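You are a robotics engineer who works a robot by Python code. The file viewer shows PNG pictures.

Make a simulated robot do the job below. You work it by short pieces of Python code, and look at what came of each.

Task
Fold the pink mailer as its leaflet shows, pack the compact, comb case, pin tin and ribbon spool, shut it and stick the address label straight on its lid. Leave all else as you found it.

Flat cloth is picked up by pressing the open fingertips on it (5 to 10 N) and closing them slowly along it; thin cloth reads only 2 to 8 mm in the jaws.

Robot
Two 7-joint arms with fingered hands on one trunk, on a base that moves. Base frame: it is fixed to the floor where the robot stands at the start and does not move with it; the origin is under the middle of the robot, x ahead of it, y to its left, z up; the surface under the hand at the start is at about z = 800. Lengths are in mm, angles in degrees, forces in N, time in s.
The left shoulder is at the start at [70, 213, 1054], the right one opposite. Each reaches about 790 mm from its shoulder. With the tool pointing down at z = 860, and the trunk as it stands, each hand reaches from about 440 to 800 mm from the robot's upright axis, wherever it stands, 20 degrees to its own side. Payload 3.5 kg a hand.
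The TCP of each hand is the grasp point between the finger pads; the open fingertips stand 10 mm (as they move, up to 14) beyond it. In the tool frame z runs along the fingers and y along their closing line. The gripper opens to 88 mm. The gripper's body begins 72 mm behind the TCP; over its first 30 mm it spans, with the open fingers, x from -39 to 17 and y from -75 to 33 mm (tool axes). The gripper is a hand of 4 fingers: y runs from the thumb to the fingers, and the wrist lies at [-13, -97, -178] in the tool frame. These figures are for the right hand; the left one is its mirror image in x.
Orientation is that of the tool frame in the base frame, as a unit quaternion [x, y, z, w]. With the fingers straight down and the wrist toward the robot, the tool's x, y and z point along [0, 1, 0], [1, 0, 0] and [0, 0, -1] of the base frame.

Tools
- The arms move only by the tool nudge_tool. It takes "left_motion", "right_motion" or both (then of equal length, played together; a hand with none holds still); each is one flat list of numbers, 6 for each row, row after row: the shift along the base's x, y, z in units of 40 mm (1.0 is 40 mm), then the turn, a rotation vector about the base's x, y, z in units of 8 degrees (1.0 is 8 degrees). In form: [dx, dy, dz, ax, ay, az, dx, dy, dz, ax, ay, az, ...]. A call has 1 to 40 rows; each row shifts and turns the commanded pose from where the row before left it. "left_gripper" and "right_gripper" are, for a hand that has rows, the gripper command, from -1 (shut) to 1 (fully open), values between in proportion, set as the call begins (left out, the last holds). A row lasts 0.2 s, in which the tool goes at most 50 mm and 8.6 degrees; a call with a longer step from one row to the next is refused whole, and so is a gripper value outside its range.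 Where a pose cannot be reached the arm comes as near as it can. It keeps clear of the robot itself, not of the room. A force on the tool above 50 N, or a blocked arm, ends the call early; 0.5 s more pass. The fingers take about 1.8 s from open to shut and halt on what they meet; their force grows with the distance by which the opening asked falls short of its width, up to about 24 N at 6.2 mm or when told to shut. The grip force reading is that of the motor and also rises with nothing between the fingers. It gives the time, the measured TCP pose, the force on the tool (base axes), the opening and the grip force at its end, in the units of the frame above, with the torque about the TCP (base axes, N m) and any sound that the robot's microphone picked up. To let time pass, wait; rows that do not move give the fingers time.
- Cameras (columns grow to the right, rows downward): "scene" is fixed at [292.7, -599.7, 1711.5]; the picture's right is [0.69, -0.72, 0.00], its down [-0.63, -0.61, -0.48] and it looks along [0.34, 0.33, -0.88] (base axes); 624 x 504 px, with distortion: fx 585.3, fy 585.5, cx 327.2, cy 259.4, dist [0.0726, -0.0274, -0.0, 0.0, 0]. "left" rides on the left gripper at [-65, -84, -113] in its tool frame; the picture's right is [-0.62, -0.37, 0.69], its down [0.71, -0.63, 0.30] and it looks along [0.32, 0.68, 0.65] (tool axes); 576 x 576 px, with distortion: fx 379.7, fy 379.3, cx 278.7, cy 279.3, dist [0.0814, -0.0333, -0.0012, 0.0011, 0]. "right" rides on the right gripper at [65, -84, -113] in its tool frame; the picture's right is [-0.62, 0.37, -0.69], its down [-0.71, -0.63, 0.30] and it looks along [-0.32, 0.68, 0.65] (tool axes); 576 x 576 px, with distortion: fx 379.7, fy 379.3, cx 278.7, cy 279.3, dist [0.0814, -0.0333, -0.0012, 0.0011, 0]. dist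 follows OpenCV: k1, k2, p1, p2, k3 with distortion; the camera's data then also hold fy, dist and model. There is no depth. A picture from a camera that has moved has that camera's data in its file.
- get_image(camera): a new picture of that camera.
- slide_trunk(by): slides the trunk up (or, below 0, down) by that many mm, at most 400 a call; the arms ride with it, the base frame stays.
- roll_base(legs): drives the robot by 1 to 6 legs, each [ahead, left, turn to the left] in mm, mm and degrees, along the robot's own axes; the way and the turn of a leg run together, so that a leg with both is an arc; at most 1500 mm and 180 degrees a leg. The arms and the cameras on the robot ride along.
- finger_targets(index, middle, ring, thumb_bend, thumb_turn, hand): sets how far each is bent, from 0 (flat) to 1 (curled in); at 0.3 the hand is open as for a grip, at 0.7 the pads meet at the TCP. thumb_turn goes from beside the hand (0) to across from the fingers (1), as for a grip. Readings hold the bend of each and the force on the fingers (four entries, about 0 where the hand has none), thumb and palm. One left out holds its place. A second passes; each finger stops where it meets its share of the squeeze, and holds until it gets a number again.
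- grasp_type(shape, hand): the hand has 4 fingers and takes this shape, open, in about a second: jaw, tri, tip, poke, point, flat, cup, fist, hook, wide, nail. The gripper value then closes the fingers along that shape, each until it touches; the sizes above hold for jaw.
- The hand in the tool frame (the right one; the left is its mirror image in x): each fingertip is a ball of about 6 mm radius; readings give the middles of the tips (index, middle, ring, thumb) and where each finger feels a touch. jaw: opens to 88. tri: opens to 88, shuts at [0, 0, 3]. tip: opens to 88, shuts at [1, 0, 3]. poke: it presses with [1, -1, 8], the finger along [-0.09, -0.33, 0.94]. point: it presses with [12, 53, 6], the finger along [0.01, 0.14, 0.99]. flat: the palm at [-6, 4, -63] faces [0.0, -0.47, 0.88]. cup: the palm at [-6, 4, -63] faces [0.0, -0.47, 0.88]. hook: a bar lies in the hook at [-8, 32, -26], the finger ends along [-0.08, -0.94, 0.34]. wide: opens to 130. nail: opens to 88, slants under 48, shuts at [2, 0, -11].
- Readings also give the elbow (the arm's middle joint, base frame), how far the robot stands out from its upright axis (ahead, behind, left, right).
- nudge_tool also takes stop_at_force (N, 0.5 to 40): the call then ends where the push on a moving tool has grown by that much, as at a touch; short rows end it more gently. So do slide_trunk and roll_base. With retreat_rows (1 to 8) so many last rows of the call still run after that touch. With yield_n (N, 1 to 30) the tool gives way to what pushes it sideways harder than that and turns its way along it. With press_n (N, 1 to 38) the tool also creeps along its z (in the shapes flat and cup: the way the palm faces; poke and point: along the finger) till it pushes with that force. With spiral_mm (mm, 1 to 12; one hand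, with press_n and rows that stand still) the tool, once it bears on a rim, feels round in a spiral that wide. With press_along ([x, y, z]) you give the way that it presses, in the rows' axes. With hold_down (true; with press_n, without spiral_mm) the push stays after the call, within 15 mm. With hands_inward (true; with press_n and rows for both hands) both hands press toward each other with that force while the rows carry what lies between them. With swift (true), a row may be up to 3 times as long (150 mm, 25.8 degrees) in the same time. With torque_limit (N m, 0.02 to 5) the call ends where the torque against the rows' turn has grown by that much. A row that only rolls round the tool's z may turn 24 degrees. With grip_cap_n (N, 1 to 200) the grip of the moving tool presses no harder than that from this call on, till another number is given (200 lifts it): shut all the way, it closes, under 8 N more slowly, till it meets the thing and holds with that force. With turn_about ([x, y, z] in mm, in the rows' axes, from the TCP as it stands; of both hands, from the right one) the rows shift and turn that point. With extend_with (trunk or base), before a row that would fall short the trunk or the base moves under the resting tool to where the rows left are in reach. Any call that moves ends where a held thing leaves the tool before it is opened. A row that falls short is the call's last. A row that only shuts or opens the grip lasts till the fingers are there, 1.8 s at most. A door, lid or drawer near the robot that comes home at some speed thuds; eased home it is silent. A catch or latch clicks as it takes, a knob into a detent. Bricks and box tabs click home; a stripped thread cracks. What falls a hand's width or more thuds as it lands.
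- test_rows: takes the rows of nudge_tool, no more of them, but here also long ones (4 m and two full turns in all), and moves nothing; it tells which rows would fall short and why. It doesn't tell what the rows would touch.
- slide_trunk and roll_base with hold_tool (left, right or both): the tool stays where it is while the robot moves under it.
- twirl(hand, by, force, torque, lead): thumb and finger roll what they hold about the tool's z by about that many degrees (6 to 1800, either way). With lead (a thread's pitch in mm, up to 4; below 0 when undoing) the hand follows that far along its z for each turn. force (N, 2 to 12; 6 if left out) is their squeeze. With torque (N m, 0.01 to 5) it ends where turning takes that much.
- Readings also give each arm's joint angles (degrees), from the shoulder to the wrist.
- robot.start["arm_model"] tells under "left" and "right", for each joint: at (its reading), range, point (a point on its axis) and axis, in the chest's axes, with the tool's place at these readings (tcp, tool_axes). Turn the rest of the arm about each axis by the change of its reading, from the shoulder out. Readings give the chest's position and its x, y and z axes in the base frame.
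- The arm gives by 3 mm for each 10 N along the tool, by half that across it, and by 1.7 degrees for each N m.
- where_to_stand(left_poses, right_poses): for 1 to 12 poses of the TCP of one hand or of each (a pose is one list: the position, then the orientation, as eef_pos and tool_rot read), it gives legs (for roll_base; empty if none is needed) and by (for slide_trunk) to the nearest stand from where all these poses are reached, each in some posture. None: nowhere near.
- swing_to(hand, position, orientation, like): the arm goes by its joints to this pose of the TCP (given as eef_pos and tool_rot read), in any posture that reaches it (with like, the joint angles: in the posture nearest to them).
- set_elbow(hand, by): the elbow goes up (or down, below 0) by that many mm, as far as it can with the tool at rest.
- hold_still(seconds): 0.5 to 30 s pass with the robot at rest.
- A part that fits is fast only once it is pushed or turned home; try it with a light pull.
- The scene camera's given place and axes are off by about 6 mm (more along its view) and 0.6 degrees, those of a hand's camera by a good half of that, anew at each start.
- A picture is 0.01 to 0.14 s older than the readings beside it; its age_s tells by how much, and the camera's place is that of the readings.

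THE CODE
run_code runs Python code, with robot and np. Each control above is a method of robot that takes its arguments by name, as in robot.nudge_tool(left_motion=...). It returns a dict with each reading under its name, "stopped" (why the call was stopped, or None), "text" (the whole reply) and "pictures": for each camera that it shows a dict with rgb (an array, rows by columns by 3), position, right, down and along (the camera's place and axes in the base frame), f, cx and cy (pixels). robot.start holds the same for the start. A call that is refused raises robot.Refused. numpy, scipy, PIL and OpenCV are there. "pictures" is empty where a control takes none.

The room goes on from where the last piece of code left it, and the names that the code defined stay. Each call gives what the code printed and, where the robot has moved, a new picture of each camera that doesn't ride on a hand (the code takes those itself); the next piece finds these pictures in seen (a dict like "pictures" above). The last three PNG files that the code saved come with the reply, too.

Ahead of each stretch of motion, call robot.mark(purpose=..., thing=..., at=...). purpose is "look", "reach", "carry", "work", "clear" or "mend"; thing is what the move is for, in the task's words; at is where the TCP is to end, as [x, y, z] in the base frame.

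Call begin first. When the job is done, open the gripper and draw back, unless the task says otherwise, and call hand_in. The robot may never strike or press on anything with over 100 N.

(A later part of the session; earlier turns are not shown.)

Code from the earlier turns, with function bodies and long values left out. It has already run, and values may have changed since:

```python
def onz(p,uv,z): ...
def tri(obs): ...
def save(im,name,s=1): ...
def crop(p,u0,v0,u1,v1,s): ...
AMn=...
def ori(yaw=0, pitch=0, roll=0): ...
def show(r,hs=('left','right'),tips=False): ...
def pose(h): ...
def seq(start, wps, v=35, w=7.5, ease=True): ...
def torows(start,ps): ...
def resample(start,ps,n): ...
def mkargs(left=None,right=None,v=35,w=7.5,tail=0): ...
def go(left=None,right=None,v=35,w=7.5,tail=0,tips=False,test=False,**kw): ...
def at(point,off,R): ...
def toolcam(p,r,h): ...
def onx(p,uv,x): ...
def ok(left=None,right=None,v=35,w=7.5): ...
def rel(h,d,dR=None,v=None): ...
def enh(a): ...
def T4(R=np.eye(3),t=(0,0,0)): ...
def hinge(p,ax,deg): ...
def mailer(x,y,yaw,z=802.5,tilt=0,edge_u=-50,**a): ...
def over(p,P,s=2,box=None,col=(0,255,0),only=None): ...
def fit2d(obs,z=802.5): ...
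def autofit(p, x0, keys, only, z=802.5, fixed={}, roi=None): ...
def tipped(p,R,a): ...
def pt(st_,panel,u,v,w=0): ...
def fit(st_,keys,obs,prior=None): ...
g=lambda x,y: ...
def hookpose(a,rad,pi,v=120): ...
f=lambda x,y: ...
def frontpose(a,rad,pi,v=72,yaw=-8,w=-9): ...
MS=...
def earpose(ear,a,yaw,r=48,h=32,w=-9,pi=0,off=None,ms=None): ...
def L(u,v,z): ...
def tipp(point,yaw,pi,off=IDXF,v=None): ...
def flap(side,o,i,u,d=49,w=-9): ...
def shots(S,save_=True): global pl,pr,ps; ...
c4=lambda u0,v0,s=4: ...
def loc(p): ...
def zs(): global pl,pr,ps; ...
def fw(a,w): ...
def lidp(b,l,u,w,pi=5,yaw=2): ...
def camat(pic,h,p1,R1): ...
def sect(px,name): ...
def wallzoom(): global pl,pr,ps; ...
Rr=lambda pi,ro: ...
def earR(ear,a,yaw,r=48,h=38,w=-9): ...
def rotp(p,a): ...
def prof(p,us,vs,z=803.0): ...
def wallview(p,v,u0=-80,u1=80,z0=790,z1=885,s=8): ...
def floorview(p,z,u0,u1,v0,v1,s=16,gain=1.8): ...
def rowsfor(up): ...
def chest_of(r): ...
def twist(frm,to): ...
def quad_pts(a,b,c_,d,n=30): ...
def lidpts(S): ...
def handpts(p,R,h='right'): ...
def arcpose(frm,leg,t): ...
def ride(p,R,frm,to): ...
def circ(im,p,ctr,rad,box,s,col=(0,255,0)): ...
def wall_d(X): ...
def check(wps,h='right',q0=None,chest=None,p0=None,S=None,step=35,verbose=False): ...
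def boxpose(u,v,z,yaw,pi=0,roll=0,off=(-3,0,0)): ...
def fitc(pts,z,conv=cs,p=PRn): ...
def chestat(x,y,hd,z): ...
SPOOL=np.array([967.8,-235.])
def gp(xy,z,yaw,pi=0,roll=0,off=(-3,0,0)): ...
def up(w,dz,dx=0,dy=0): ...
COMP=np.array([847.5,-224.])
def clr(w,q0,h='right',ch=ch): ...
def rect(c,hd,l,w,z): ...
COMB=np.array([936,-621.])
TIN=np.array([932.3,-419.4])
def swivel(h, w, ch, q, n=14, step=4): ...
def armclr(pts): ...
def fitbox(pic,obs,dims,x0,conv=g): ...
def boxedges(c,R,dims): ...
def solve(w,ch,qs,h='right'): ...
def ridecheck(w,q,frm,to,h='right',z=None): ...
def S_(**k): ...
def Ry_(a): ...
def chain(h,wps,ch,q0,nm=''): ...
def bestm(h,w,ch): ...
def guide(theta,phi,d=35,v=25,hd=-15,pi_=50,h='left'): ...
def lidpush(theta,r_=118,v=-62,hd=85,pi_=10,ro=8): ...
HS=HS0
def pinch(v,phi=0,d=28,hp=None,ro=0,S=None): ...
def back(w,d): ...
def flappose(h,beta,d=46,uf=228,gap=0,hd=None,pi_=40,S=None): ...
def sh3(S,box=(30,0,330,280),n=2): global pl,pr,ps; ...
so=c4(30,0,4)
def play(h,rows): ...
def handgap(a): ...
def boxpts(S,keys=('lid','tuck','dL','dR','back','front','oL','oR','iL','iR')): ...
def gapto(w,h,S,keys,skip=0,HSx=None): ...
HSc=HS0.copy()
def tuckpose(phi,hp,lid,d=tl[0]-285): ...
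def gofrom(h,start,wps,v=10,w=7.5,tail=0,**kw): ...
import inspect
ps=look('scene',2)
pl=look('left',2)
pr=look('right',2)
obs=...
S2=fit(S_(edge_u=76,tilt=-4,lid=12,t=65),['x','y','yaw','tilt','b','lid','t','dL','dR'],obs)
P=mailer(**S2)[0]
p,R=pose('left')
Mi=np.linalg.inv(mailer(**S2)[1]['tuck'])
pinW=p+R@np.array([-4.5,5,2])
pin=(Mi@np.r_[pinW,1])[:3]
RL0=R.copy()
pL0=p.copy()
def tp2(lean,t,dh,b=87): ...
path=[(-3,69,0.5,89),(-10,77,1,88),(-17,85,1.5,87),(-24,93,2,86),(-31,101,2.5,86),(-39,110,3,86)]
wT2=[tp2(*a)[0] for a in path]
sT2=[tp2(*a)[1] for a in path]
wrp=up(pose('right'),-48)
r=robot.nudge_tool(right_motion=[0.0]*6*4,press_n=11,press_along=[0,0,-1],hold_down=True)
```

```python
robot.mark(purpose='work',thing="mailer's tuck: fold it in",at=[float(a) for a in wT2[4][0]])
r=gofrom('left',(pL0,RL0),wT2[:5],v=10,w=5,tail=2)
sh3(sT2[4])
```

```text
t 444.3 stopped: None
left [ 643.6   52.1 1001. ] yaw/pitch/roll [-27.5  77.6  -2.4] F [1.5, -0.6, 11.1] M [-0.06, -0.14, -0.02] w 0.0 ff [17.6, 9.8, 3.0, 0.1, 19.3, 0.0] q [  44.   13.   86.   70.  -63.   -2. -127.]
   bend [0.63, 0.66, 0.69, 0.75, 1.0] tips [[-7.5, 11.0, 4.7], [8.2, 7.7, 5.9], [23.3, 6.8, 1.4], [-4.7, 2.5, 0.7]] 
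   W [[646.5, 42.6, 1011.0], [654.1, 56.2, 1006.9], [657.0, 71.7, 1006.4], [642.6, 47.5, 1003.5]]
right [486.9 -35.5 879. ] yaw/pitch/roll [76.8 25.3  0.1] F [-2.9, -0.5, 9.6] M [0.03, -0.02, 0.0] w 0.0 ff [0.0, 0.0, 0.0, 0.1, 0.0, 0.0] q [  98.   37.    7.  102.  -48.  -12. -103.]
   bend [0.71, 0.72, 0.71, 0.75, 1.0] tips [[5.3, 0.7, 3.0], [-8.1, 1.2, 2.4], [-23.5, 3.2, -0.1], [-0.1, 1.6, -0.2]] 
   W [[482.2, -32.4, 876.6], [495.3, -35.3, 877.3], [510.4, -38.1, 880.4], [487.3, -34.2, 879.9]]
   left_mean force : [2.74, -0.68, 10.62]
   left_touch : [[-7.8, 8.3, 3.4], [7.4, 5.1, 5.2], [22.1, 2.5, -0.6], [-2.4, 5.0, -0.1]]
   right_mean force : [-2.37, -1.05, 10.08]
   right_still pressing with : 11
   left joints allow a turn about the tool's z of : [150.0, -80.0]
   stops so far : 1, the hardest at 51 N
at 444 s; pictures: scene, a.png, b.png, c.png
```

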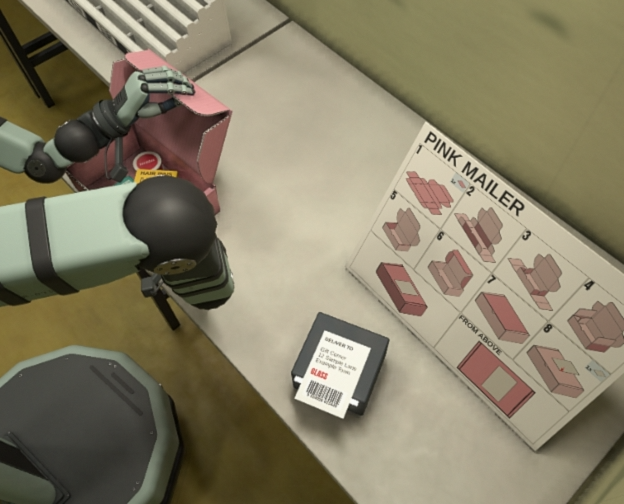

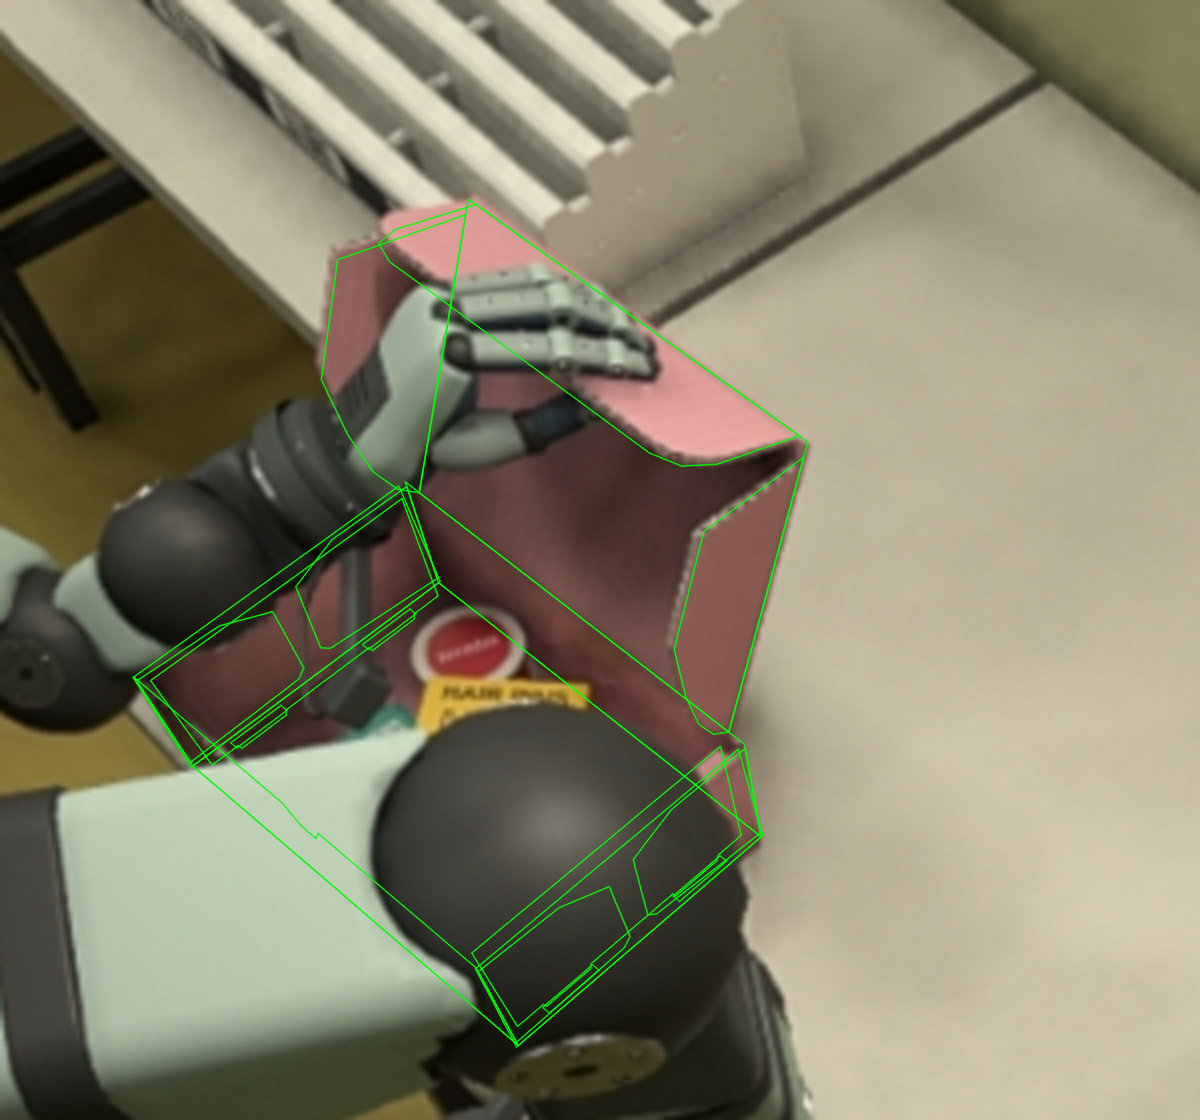

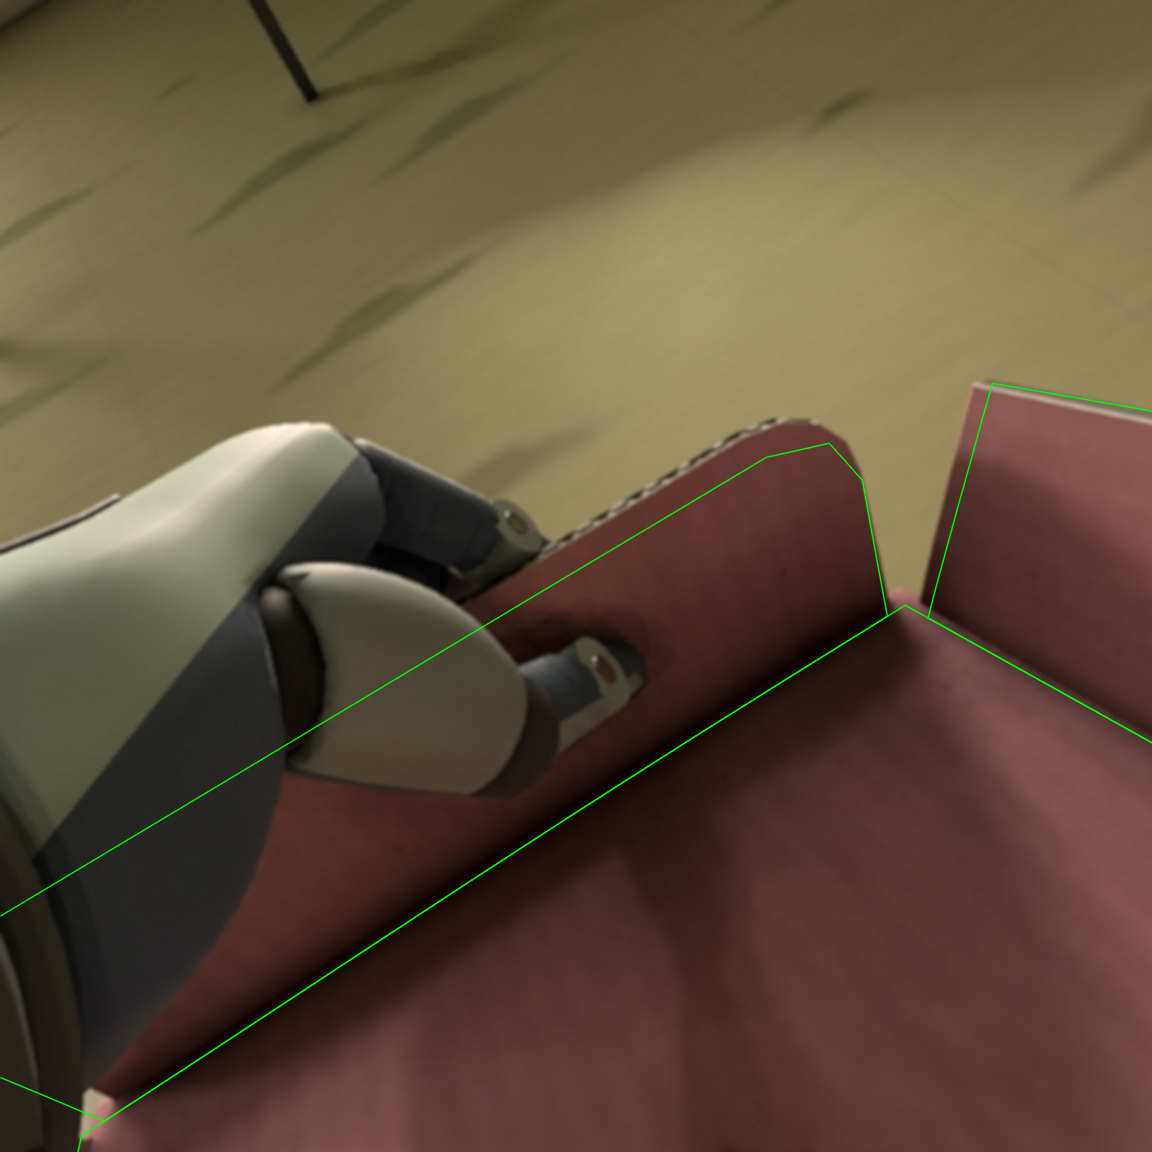

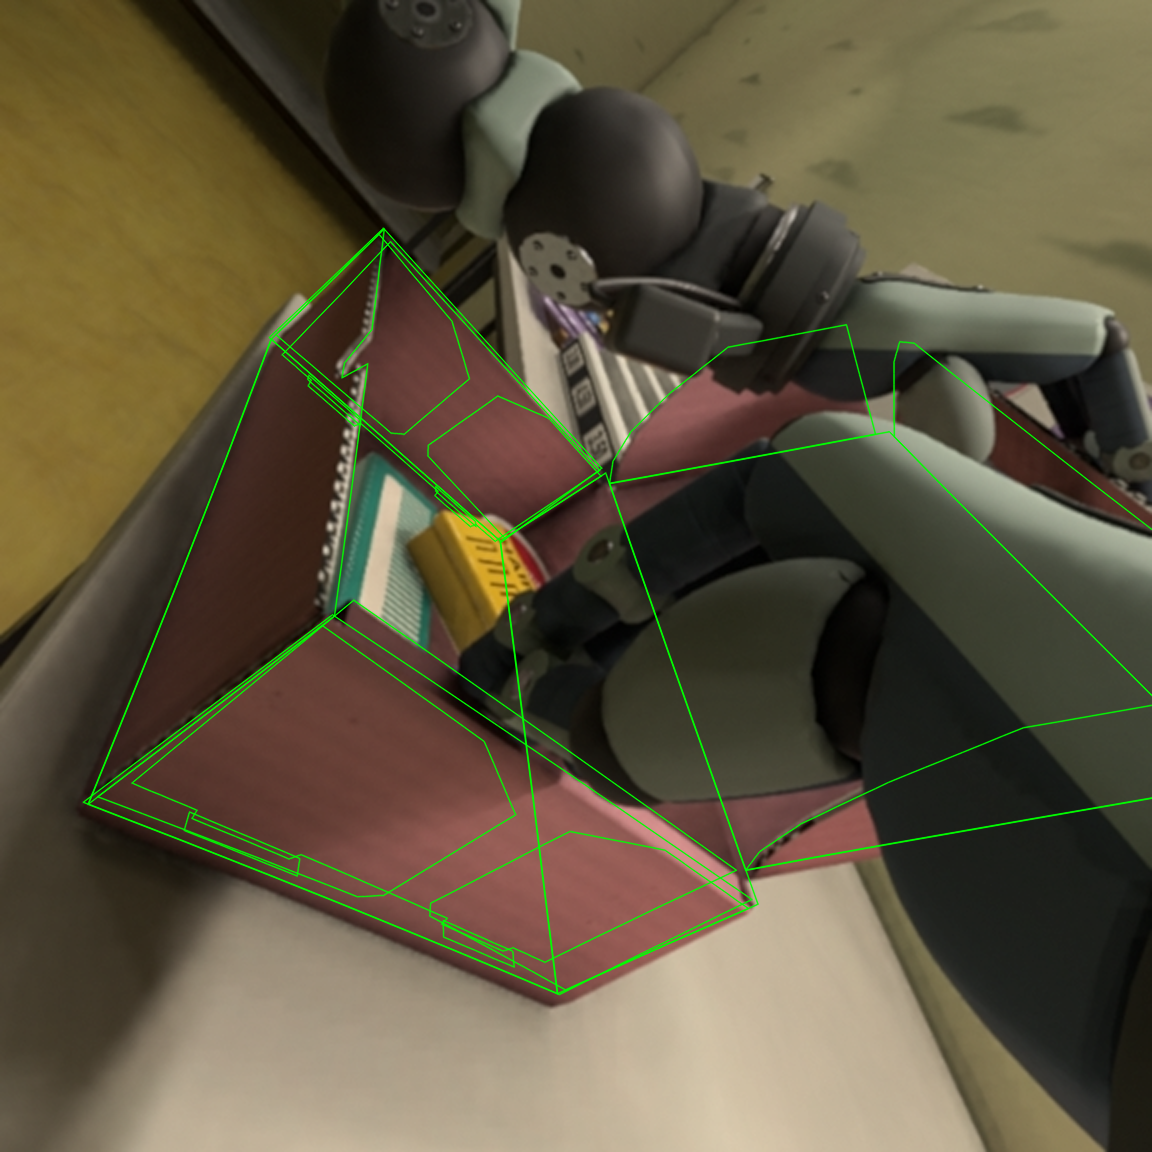

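```python
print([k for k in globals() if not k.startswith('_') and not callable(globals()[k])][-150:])
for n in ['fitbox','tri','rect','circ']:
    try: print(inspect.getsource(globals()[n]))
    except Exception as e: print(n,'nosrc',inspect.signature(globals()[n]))
save(crop(pr,160,210,300,350,7),'a.png'); save(crop(ps,110,135,200,205,10),'b.png')
```

```text
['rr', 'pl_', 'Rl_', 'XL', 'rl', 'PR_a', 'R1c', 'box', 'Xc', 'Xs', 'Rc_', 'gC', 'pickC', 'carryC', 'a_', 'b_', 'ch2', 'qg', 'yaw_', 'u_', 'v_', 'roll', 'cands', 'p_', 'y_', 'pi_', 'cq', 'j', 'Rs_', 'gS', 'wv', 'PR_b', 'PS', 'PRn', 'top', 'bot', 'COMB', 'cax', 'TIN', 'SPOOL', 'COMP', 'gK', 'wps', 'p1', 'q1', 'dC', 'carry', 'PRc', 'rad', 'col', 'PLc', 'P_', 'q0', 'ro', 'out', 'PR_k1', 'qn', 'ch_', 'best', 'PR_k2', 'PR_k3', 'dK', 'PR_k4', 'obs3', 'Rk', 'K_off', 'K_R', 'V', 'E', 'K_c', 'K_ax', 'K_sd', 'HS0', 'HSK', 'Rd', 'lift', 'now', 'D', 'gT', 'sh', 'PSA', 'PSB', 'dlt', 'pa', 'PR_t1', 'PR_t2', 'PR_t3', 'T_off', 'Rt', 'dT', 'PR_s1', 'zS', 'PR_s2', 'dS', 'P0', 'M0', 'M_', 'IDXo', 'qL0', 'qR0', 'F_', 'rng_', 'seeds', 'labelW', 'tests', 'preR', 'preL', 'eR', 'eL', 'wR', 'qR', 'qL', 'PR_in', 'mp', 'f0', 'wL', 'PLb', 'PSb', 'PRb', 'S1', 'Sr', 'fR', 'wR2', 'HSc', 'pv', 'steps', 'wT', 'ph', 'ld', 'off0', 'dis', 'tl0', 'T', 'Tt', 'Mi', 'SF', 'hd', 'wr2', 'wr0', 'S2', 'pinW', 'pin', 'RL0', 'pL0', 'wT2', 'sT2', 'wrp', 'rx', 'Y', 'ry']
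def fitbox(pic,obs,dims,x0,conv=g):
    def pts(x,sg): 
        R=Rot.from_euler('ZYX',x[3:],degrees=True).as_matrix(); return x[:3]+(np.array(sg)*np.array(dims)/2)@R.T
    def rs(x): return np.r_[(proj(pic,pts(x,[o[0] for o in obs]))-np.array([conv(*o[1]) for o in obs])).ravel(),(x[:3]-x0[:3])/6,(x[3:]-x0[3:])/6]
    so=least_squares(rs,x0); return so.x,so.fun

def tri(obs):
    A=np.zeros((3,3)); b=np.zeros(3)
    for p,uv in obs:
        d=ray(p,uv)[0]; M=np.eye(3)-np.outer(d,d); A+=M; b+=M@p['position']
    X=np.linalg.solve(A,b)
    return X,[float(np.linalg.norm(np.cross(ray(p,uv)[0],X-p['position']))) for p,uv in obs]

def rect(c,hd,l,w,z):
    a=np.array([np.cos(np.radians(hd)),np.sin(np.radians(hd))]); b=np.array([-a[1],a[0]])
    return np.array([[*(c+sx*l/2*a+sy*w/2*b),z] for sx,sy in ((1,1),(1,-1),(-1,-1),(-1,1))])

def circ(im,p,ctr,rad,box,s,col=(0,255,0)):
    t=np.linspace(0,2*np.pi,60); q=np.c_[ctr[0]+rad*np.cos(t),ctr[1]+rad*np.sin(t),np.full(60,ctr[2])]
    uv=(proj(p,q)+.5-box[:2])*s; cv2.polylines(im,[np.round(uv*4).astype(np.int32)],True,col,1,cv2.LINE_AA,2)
at 444 s; pictures: a.png, b.png
```

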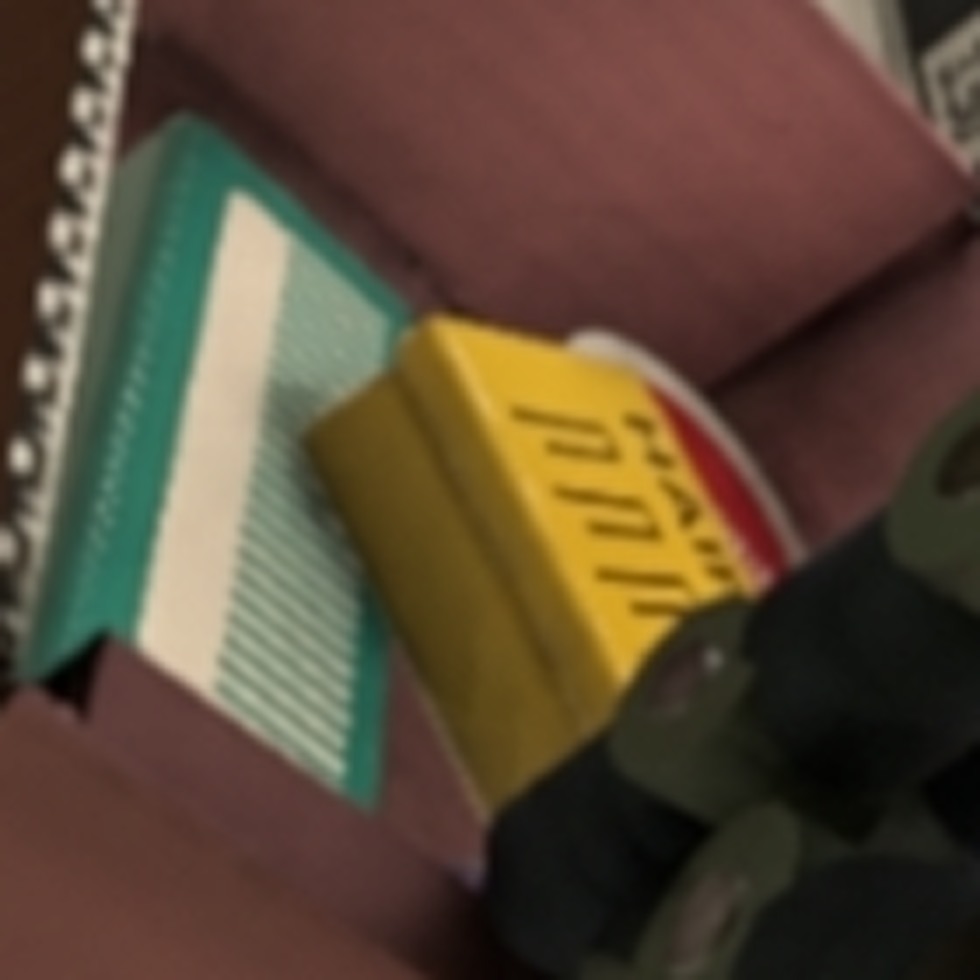

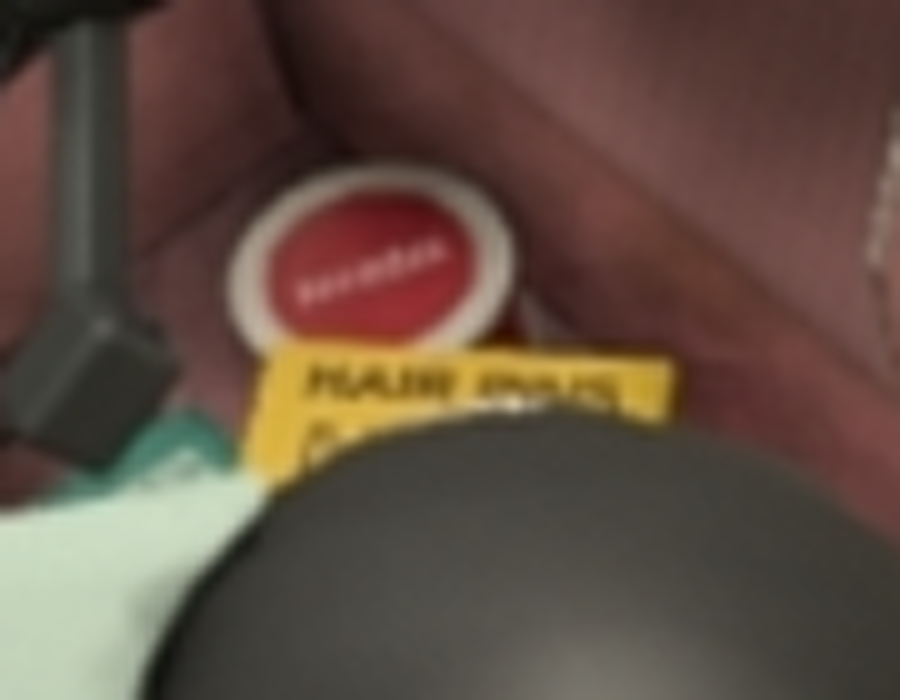

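```python
print(TIN,COMB,SPOOL,COMP)
cr=c4(160,210,7); cs=c4(110,135,10)
X,e=tri([(pr,cr(640,372)),(ps,cs(272,342))]); print('rear-left top',loc(X),X,e)
for z in (845,850,855,860):
    print(z,loc(onz(pr,[cr(432,315),cr(640,372)],z)).tolist(),loc(onz(ps,[cs(272,342),cs(675,360)],z)).tolist())
print('bottom corner on comb top',[loc(onz(pr,[cr(303,435)],z)).tolist() for z in (822,826,830)])
```

```text
[ 932.3 -419.4] [ 936. -621.] [ 967.8 -235. ] [ 847.5 -224. ]
rear-left top [[21.8 40.  38.4]] [539.26 118.13 840.95] [1.6027421669165811, 1.602742166916526]
845 [[-17.6, 3.5, 42.5], [16.7, 28.4, 42.5]] [[19.4, 37.9, 42.5], [65.5, -20.2, 42.5]]
850 [[-23.2, -7.4, 47.5], [9.4, 16.3, 47.5]] [[17.8, 33.9, 47.5], [63.6, -23.9, 47.5]]
855 [[-28.8, -18.4, 52.5], [2.1, 4.1, 52.5]] [[16.2, 29.8, 52.5], [61.8, -27.6, 52.5]]
860 [[-34.4, -29.3, 57.5], [-5.3, -8.1, 57.5]] [[14.6, 25.8, 57.5], [59.9, -31.3, 57.5]]
bottom corner on comb top [[[-12.2, 10.3, 19.5]], [[-16.0, 3.0, 23.5]], [[-19.8, -4.3, 27.5]]]
at 444 s; pictures: none, as the robot has not moved
```

```python
pathb=[(-23,88,0,86),(-14,75,-3,86),(-5,62,-7,87)]
wB=[tp2(*a)[0] for a in pathb]; wB=[up(w_,dz,dx) for w_,dz,dx in zip(wB,(1,2.5,4),(0,1,2))]
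print([w_[0].round(1) for w_ in wB], ok(left=wB,v=16))
robot.mark(purpose='work',thing="mailer's lid: bring it upright again",at=[float(a) for a in wB[-1][0]])
r=gofrom('left',wT2[4],wB,v=14,w=5)
sh3(tp2(*pathb[-1])[1])
```

```text
[array([ 625.6,   51.8, 1012.6]), array([ 606.2,   50.8, 1023.2]), array([ 584.8,   49.7, 1030.5])] True
t 445.9 stopped: None
left [ 584.7   48.7 1027.3] yaw/pitch/roll [-26.9  68.9  -7.1] F [1.6, 0.2, 2.1] M [0.0, -0.01, -0.02] w 0.0 ff [15.3, 7.8, 1.9, 0.0, 22.9, 0.1] q [  44.   22.   83.   99.  -62.   14. -140.]
   bend [0.64, 0.66, 0.7, 0.74, 1.0] tips [[-7.8, 9.8, 5.1], [8.3, 7.9, 4.9], [22.7, 5.8, 1.1], [-3.1, 1.0, 0.4]] 
   W [[589.0, 38.9, 1035.5], [595.4, 53.3, 1031.8], [598.0, 67.9, 1029.5], [584.0, 45.7, 1028.5]]
right [487.  -35.3 879. ] yaw/pitch/roll [76.8 25.3  0.1] F [-2.9, -1.1, 10.0] M [0.03, 0.01, -0.01] w 0.0 ff [0.0, 0.1, 0.1, 0.1, 0.0, 0.0] q [  98.   37.    7.  102.  -48.  -12. -103.]
   bend [0.71, 0.72, 0.71, 0.75, 1.0] tips [[5.3, 0.7, 3.0], [-8.1, 1.2, 2.4], [-23.5, 3.2, -0.1], [-0.1, 1.6, -0.2]] 
   W [[482.3, -32.2, 876.6], [495.4, -35.1, 877.3], [510.5, -37.9, 880.4], [487.4, -34.0, 879.9]]
   left_touch : [[-7.4, 8.1, 4.8], [8.1, 4.3, 5.4], [21.7, 2.1, -0.2], [-2.9, 4.3, 0.1]]
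   right_still pressing with : 11
   left joints allow a turn about the tool's z of : [160.0, -70.0]
   stops so far : 1, the hardest at 51 N
at 446 s; pictures: scene, a.png, b.png, c.png
```

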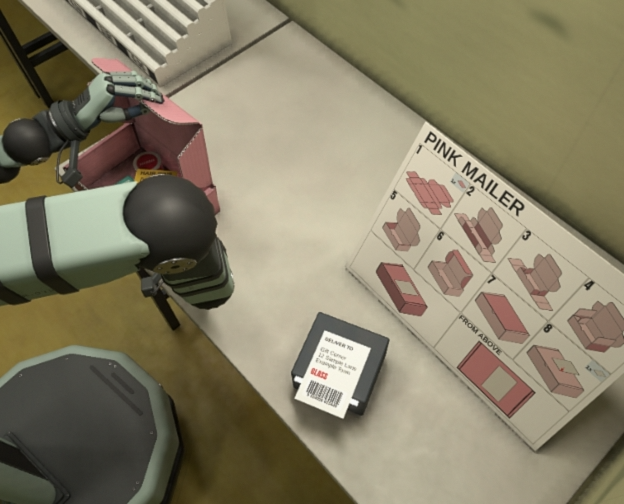

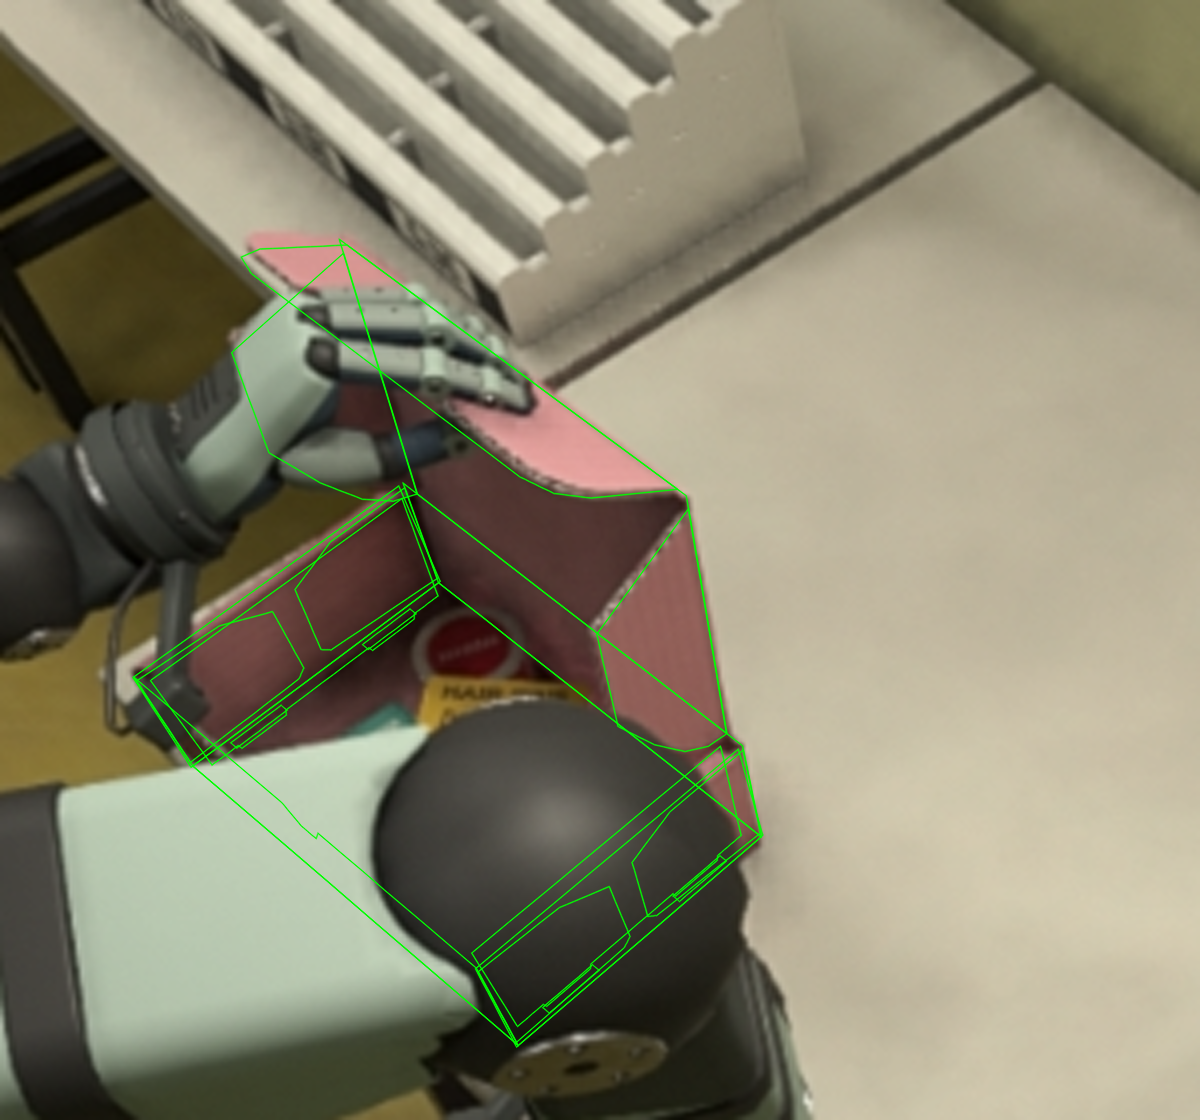

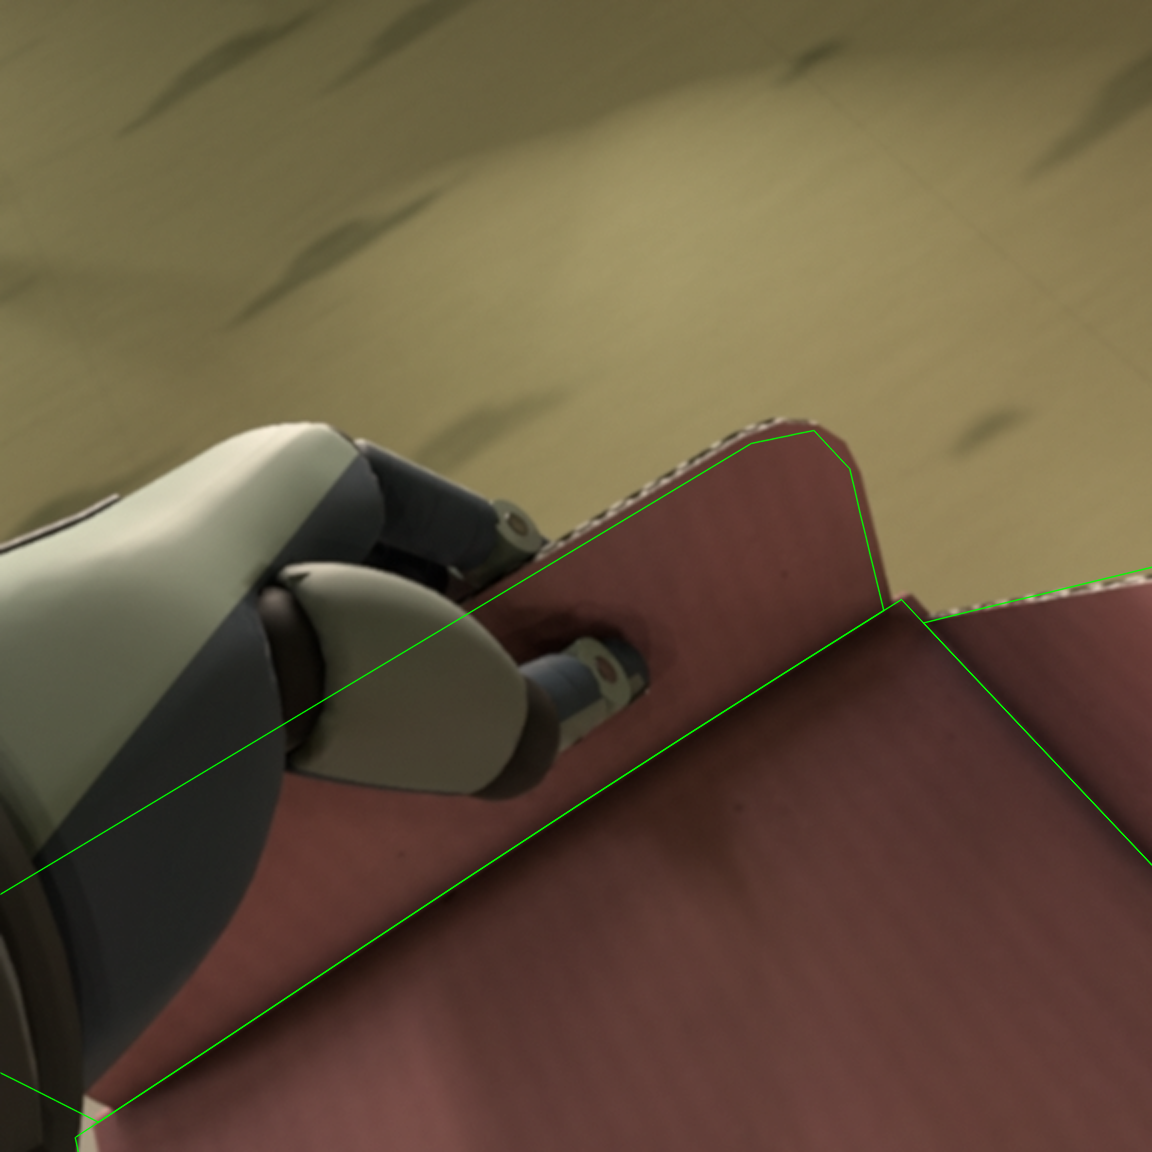

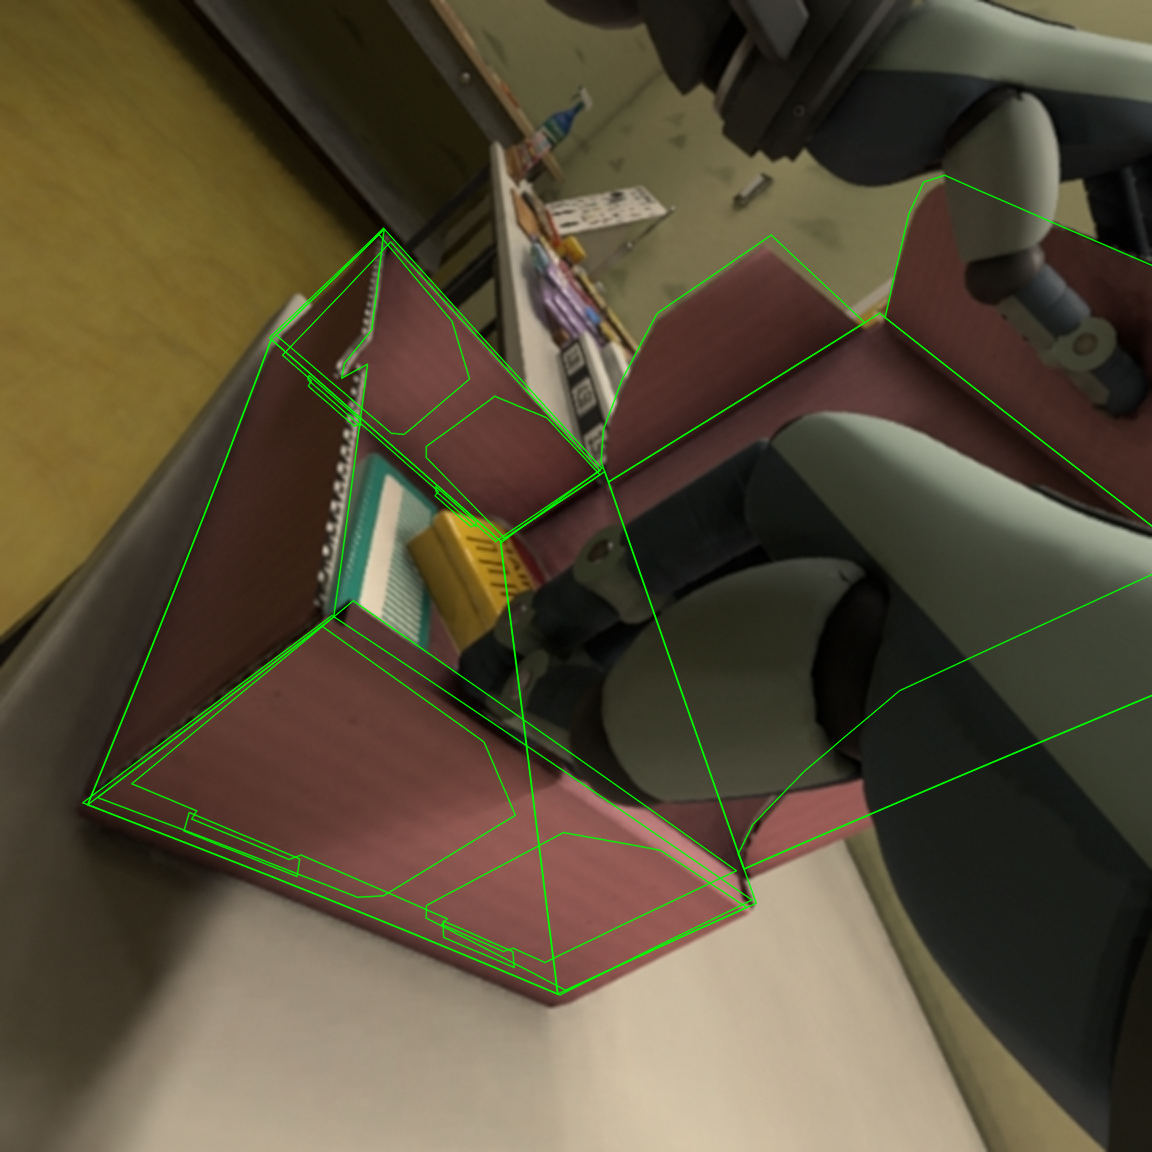

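```python
MS.update(b=87,dL=80,dR=82)
TL=np.array([[-5,30.5,4.5],[9,31,5],[23,31,2.]])
TR=np.array([[5.3,0.7,3.0],[-8.1,1.2,2.4],[-23.5,3.2,-0.1]])
def St(th,ph,**k):
    s=S_(t=ph,**k); s['lid']=th+90-s['b']; return s
def contact(S,panel,R,T,uu,vv,gap=0,ref=1):
    M=mailer(**S)[1][panel]; Q=(T@R.T)@M[:3,:3]      # tips in the panel's axes
    o=np.array([uu-Q[ref,0],vv-Q[ref,1],-3-6-gap-Q[:,2].max()])
    return (M[:3,:3]@o+M[:3,3],R),(Q+o)
arc=[(-7,56),(5,63),(15,69),(25,74),(35,79),(45,84),(53,93),(60,103),(65,107),(72,105)]
for hd,pi_,ro in ((-45,40,0),(-35,45,0),(-30,40,-10),(-50,50,0),(-55,40,0)):
    R=ori(MS['yaw']+hd,pi_,ro); W=[contact(St(*a),'tuck',R,TL,285+34,-5) for a in arc]
    w=[x[0] for x in W]
    print(hd,pi_,ro,robot.test_rows(**mkargs(w,None,v=30))['text'][:260].split('left fingertips')[0])
    if hd==-45:
        for a,x in zip(arc,W): print(a,x[0][0].round(),(x[1]-[285,0,0]).round().tolist())
    check([w[0],w[5],w[-1]],'left',S=St(0,0))
```

```text
-45 40 0 every row is in reach

(-7, 56) [ 573.   87. 1030.] [[42.0, -14.0, -9.0], [34.0, -5.0, -16.0], [29.0, 6.0, -23.0]]
(5, 63) [ 532.   85. 1021.] [[44.0, -14.0, -9.0], [34.0, -5.0, -13.0], [27.0, 6.0, -18.0]]
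(15, 69) [ 501.   84. 1006.] [[44.0, -14.0, -9.0], [34.0, -5.0, -10.0], [26.0, 6.0, -13.0]]
(25, 74) [476.  83. 987.] [[44.0, -14.0, -11.0], [34.0, -5.0, -9.0], [25.0, 6.0, -10.0]]
(35, 79) [454.  82. 967.] [[43.0, -14.0, -15.0], [34.0, -5.0, -10.0], [25.0, 6.0, -9.0]]
(45, 84) [436.  81. 944.] [[42.0, -14.0, -19.0], [34.0, -5.0, -13.0], [26.0, 6.0, -9.0]]
(53, 93) [426.  80. 920.] [[40.0, -14.0, -23.0], [34.0, -5.0, -15.0], [27.0, 6.0, -9.0]]
(60, 103) [422.  80. 898.] [[37.0, -14.0, -26.0], [34.0, -5.0, -16.0], [29.0, 6.0, -9.0]]
(65, 107) [420.  80. 883.] [[35.0, -14.0, -27.0], [34.0, -5.0, -17.0], [31.0, 6.0, -9.0]]
(72, 105) [416.  80. 865.] [[34.0, -14.0, -28.0], [34.0, -5.0, -17.0], [31.0, 6.0, -9.0]]
0 [ 573.   87. 1030.] stand hand/arm [383. 528.] lid hand/arm [-8. 84.] wall 424.0 ikerr 0 q [  70.   43.   83.  116.   -9.   27. -108.] elbow [ 321.  485. 1165.]
1 [436.  81. 944.] stand hand/arm [400. 587.] lid hand/arm [  1. 115.] wall 452.0 ikerr 0 q [  46.   45.   72.  128.  -42.   28. -146.] elbow [ 259.  487. 1080.]
2 [416.  80. 865.] stand hand/arm [414. 607.] lid hand/arm [117. 193.] wall 568.0 ikerr 0 q [  37.   40.   69.  115.  -47.   17. -147.] elbow [ 240.  467. 1047.]
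-35 45 0 every row is in reach

0 [ 572.   82. 1027.] stand hand/arm [384. 527.] lid hand/arm [-7. 90.] wall 426.0 ikerr 0 q [  60.   39.   84.  118.  -28.   38. -124.] elbow [ 318.  466. 1122.]
1 [436.  75. 941.] stand hand/arm [400. 573.] lid hand/arm [  3. 123.] wall 454.0 ikerr 0 q [  35.   36.   72.  125.  -62.   26. -162.] elbow [ 245.  449. 1035.]
2 [418.  74. 863.] stand hand/arm [412. 597.] lid hand/arm [115. 217.] wall 569.0 ikerr 0 q [  29.   33.   69.  110.  -64.   16. -155.] elbow [ 224.  433. 1012.]
-30 40 -10 every row is in reach

0 [ 567.   78. 1029.] stand hand/arm [384. 527.] lid hand/arm [-8. 96.] wall 426.0 ikerr 0 q [  59.   38.   89.  120.  -20.   46. -111.] elbow [ 319.  463. 1120.]
1 [433.  71. 946.] stand hand/arm [400. 572.] lid hand/arm [  4. 134.] wall 455.0 ikerr 0 q [  34.   34.   74.  128.  -64.   34. -157.] elbow [ 244.  440. 1027.]
2 [416.  70. 867.] stand hand/arm [412. 594.] lid hand/arm [114. 219.] wall 568.0 ikerr 0 q [  28.   32.   71.  113.  -64.   23. -148.] elbow [ 223.  429. 1010.]
-50 50 0 every row is in reach

0 [ 577.   87. 1026.] stand hand/arm [385. 533.] lid hand/arm [-7. 73.] wall 425.0 ikerr 0 q [  66.   43.   79.  110.  -23.   12. -115.] elbow [ 313.  485. 1147.]
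1 [439.  81. 940.] stand hand/arm [403. 586.] lid hand/arm [ 3. 91.] wall 453.0 ikerr 0 q [  45.   45.   69.  121.  -45.    9. -143.] elbow [ 254.  489. 1079.]
2 [419.  80. 861.] stand hand/arm [418. 609.] lid hand/arm [113. 187.] wall 570.0 ikerr 0 q [  36.   39.   67.  105.  -50.   -1. -142.] elbow [ 238.  463. 1042.]
-55 40 0 every row is in reach

0 [ 576.   92. 1031.] stand hand/arm [383. 531.] lid hand/arm [-6. 77.] wall 422.0 ikerr 0 q [  75.   45.   80.  110.   -5.   11. -105.] elbow [ 322.  491. 1183.]
1 [437.  85. 945.] stand hand/arm [402. 594.] lid hand/arm [  1. 103.] wall 451.0 ikerr 0 q [  54.   50.   70.  126.  -28.   18. -134.] elbow [ 267.  506. 1115.]
2 [417.  84. 866.] stand hand/arm [417. 612.] lid hand/arm [108. 170.] wall 569.0 ikerr 0 q [  44.   44.   67.  113.  -36.    8. -139.] elbow [ 253.  485. 1074.]
at 446 s; pictures: scene
```

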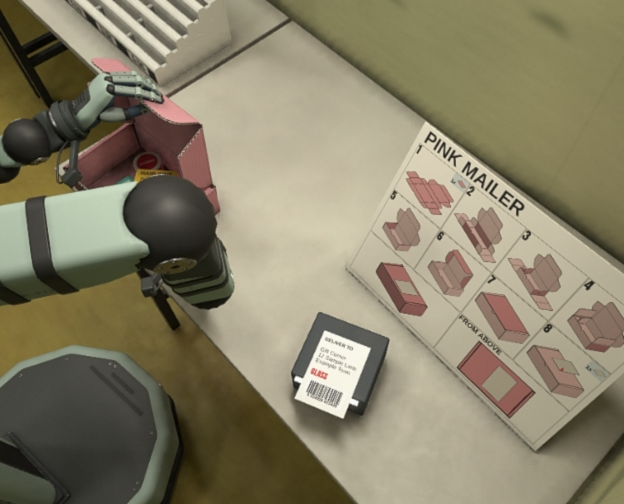

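```python
print(AMn['left']['rng'].tolist(), AMn['right']['rng'].tolist())
RLc=ori(MS['yaw']-42,38,-4)
for hd,pi_,ro in ((85,10,8),(85,15,15),(80,20,20),(90,25,10),(70,15,25),(75,25,25)):
    R=ori(MS['yaw']+hd,pi_,ro); o=[]
    W=[contact(St(*a),'lid',R,TR,142+70,-25,ref=0)[0] for a in [(45,84),(60,103),(72,105),(91,86)]]
    for a,w_ in zip([(45,84),(60,103),(72,105),(91,86)],W): o.append(gapto(w_,'right',St(*a),('lid','tuck','dR','oR','back'),skip=4,HSx=HSc))
    print(hd,pi_,ro,o,robot.test_rows(**mkargs(None,W,v=30))['text'][:200].split('right fingertips')[0].strip(), (TR@R.T)[:,2].round(1))
    check([W[0],W[-1]],'right',S=St(45,84))
```

```text
[[-66.0, 170.0], [-23.0, 147.0], [-147.0, 147.0], [2.0, 144.0], [-84.0, 84.0], [-115.0, 115.0], [-172.0, 172.0]] [[-66.0, 170.0], [-23.0, 147.0], [-147.0, 147.0], [2.0, 144.0], [-84.0, 84.0], [-115.0, 115.0], [-172.0, 172.0]]
85 10 8 [(20, 8), (23, 8), (25, 8), (25, 8)] every row is in reach [-2.1 -3.3 -2.6]
0 [561.  52. 928.] stand hand/arm [244. 246.] lid hand/arm [-8. 91.] wall 405.0 ikerr 0 q [106.  15.  18.  83. -30. -29. -74.] elbow [ 437. -185. 1301.]
1 [534.  51. 882.] stand hand/arm [256. 258.] lid hand/arm [-8. 58.] wall 419.0 ikerr 0 q [101.  15.  16.  85. -30. -23. -79.] elbow [ 441. -182. 1275.]
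85 15 15 [(18, 8), (21, 8), (21, 8), (24, 8)] every row is in reach [-1.3 -4.  -5.2]
0 [561.  52. 928.] stand hand/arm [229. 232.] lid hand/arm [-8. 94.] wall 390.0 ikerr 0 q [100.  18.  22.  75. -34. -37. -69.] elbow [ 438. -199. 1270.]
1 [534.  51. 884.] stand hand/arm [232. 234.] lid hand/arm [-10.  67.] wall 403.0 ikerr 0 q [ 96.  18.  20.  78. -35. -32. -73.] elbow [ 439. -197. 1248.]
80 20 20 [(14, 8), (16, 8), (17, 8), (22, 8)] every row is in reach [-0.6 -4.5 -6.9]
0 [561.  51. 927.] stand hand/arm [217. 220.] lid hand/arm [-10.  94.] wall 396.0 ikerr 0 q [ 96.  23.  24.  75. -37. -36. -64.] elbow [ 434. -218. 1252.]
1 [534.  50. 886.] stand hand/arm [218. 220.] lid hand/arm [-13.  66.] wall 409.0 ikerr 0 q [ 92.  22.  23.  77. -38. -31. -69.] elbow [ 434. -217. 1230.]
90 25 10 [(14, 8), (16, 8), (16, 8), (16, 8)] every row is in reach [-1.5 -3.  -2.7]
0 [561.  52. 928.] stand hand/arm [212. 215.] lid hand/arm [-11.  95.] wall 393.0 ikerr 0 q [ 94.  22.  24.  72. -42. -39. -75.] elbow [ 435. -217. 1242.]
1 [534.  51. 881.] stand hand/arm [211. 213.] lid hand/arm [-12.  66.] wall 406.0 ikerr 0 q [ 89.  22.  22.  73. -43. -35. -79.] elbow [ 434. -215. 1216.]
70 15 25 [(13, 8), (16, 8), (18, 8), (24, 5)] every row is in reach [-0.2 -5.2 -9.1]
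0 [560.  51. 926.] stand hand/arm [227. 229.] lid hand/arm [-9. 91.] wall 406.0 ikerr 0 q [ 99.  23.  24.  80. -32. -30. -58.] elbow [ 433. -220. 1266.]
1 [533.  49. 888.] stand hand/arm [228. 230.] lid hand/arm [-13.  64.] wall 419.0 ikerr 0 q [ 95.  23.  22.  82. -33. -25. -62.] elbow [ 434. -220. 1245.]
75 25 25 [(9, 8), (11, 8), (13, 8), (20, 8)] every row is in reach [ 0.  -4.9 -8.6]
0 [560.  51. 926.] stand hand/arm [207. 210.] lid hand/arm [-11.  92.] wall 407.0 ikerr 0 q [ 93.  26.  27.  76. -40. -32. -60.] elbow [ 428. -236. 1234.]
1 [533.  49. 887.] stand hand/arm [208. 211.] lid hand/arm [-10.  67.] wall 421.0 ikerr 0 q [ 88.  26.  26.  78. -41. -29. -65.] elbow [ 427. -235. 1212.]
at 446 s; pictures: scene
```

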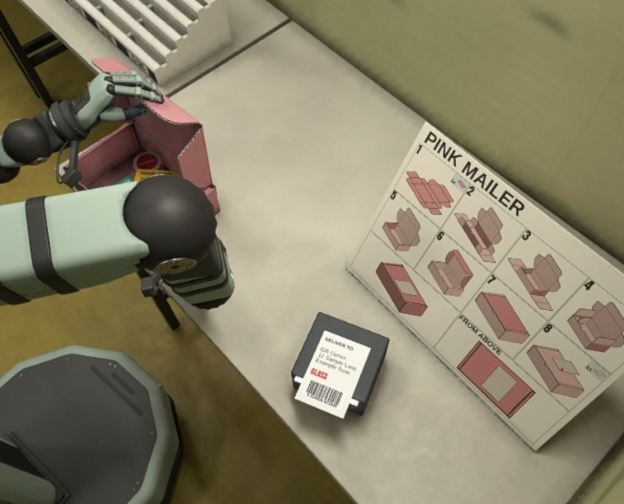

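```python
RRc=ori(MS['yaw']+85,13,8)
def HSo(op):
    f=op/88; return HSc*(1-f)+np.vstack([[[5,49,3,6],[-9,50,3,6],[-23,50,1,6],[0,-50,1,6]],HS[4:]])*f
S0=St(-7,55)
pre=contact(S0,'tuck',RLc,TL,285+41,-11,gap=7)[0]
p,R=pose('left')
wl=[(p+np.array([0,0,0.5]),R,0.5),(p+np.array([-1,1,0.]),R,1.5),pre]
sq=seq(pose('left'),wl,12,6.5)
for i,w_ in enumerate(sq):
    op=min(50,10*(i+0.5)); H=HSo(op); Q=H.copy(); Q[:,0]*=-1; X=w_[0]+Q[:,:3]@w_[1].T
    Mi=np.linalg.inv(mailer(**S0)[1]['tuck']); Z=(np.c_[X,np.ones(len(X))]@Mi.T)[:,:3]-[285,0,0]
    print(i,op,w_[0].round(),'idx',Z[0].round(),'thumb',Z[3].round(),'thb',Z[8].round(),gapto(w_,'left',S0,('lid','tuck','dL'),skip=4,HSx=H))
wait=boxpose(42,-152,936,85,13,8,off=(5.3,0.7,3))
wr=[rel('right',(0,-6,16),v=10),(np.array([505.,-68,915]),ori(82,20,3)),wait]
print([gapto(w_,'right',S0,('lid','tuck','dR','oR'),HSx=HSc) for w_ in seq(pose('right'),wr,22,6.5)], wait[0])
print(ok(wl,wr,v=18,w=6.5), handgap(mkargs(wl,wr,18,6.5)))
```

```text
0 5.0 [ 585.   49. 1028.] idx [ 36. -38.   2.] thumb [ 28. -32.  17.] thb [ 53. -12.  44.] (-6, 4)
1 15.0 [ 584.   50. 1027.] idx [ 38. -37.  -2.] thumb [ 27. -31.  23.] thb [ 53. -11.  47.] (-4, 4)
2 25.0 [ 582.   55. 1030.] idx [ 42. -34.  -7.] thumb [ 29. -24.  28.] thb [58. -3. 45.] (1, 4)
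3 35.0 [ 580.   60. 1032.] idx [ 45. -31. -11.] thumb [ 33. -16.  32.] thb [63.  5. 42.] (7, 4)
4 45.0 [ 577.   65. 1034.] idx [ 47. -29. -16.] thumb [37. -8. 36.] thb [68. 12. 40.] (12, 6)
5 50 [ 575.   70. 1037.] idx [ 48. -27. -18.] thumb [41.  0. 38.] thb [73. 20. 36.] (15, 4)
6 50 [ 573.   75. 1039.] idx [ 49. -23. -17.] thumb [46.  8. 36.] thb [78. 26. 31.] (17, 4)
7 50 [ 571.   80. 1042.] idx [ 50. -20. -16.] thumb [51. 15. 35.] thb [82. 33. 26.] (18, 8)
[(5, 3), (13, 3), (25, 5), (25, 5), (18, 5), (19, 5), (16, 4), (19, 4)] [574.35 -74.24 938.  ]
True [75, 73, 84, 91, 100, 104, 108, 114, 121, 117]
at 446 s; pictures: scene
```

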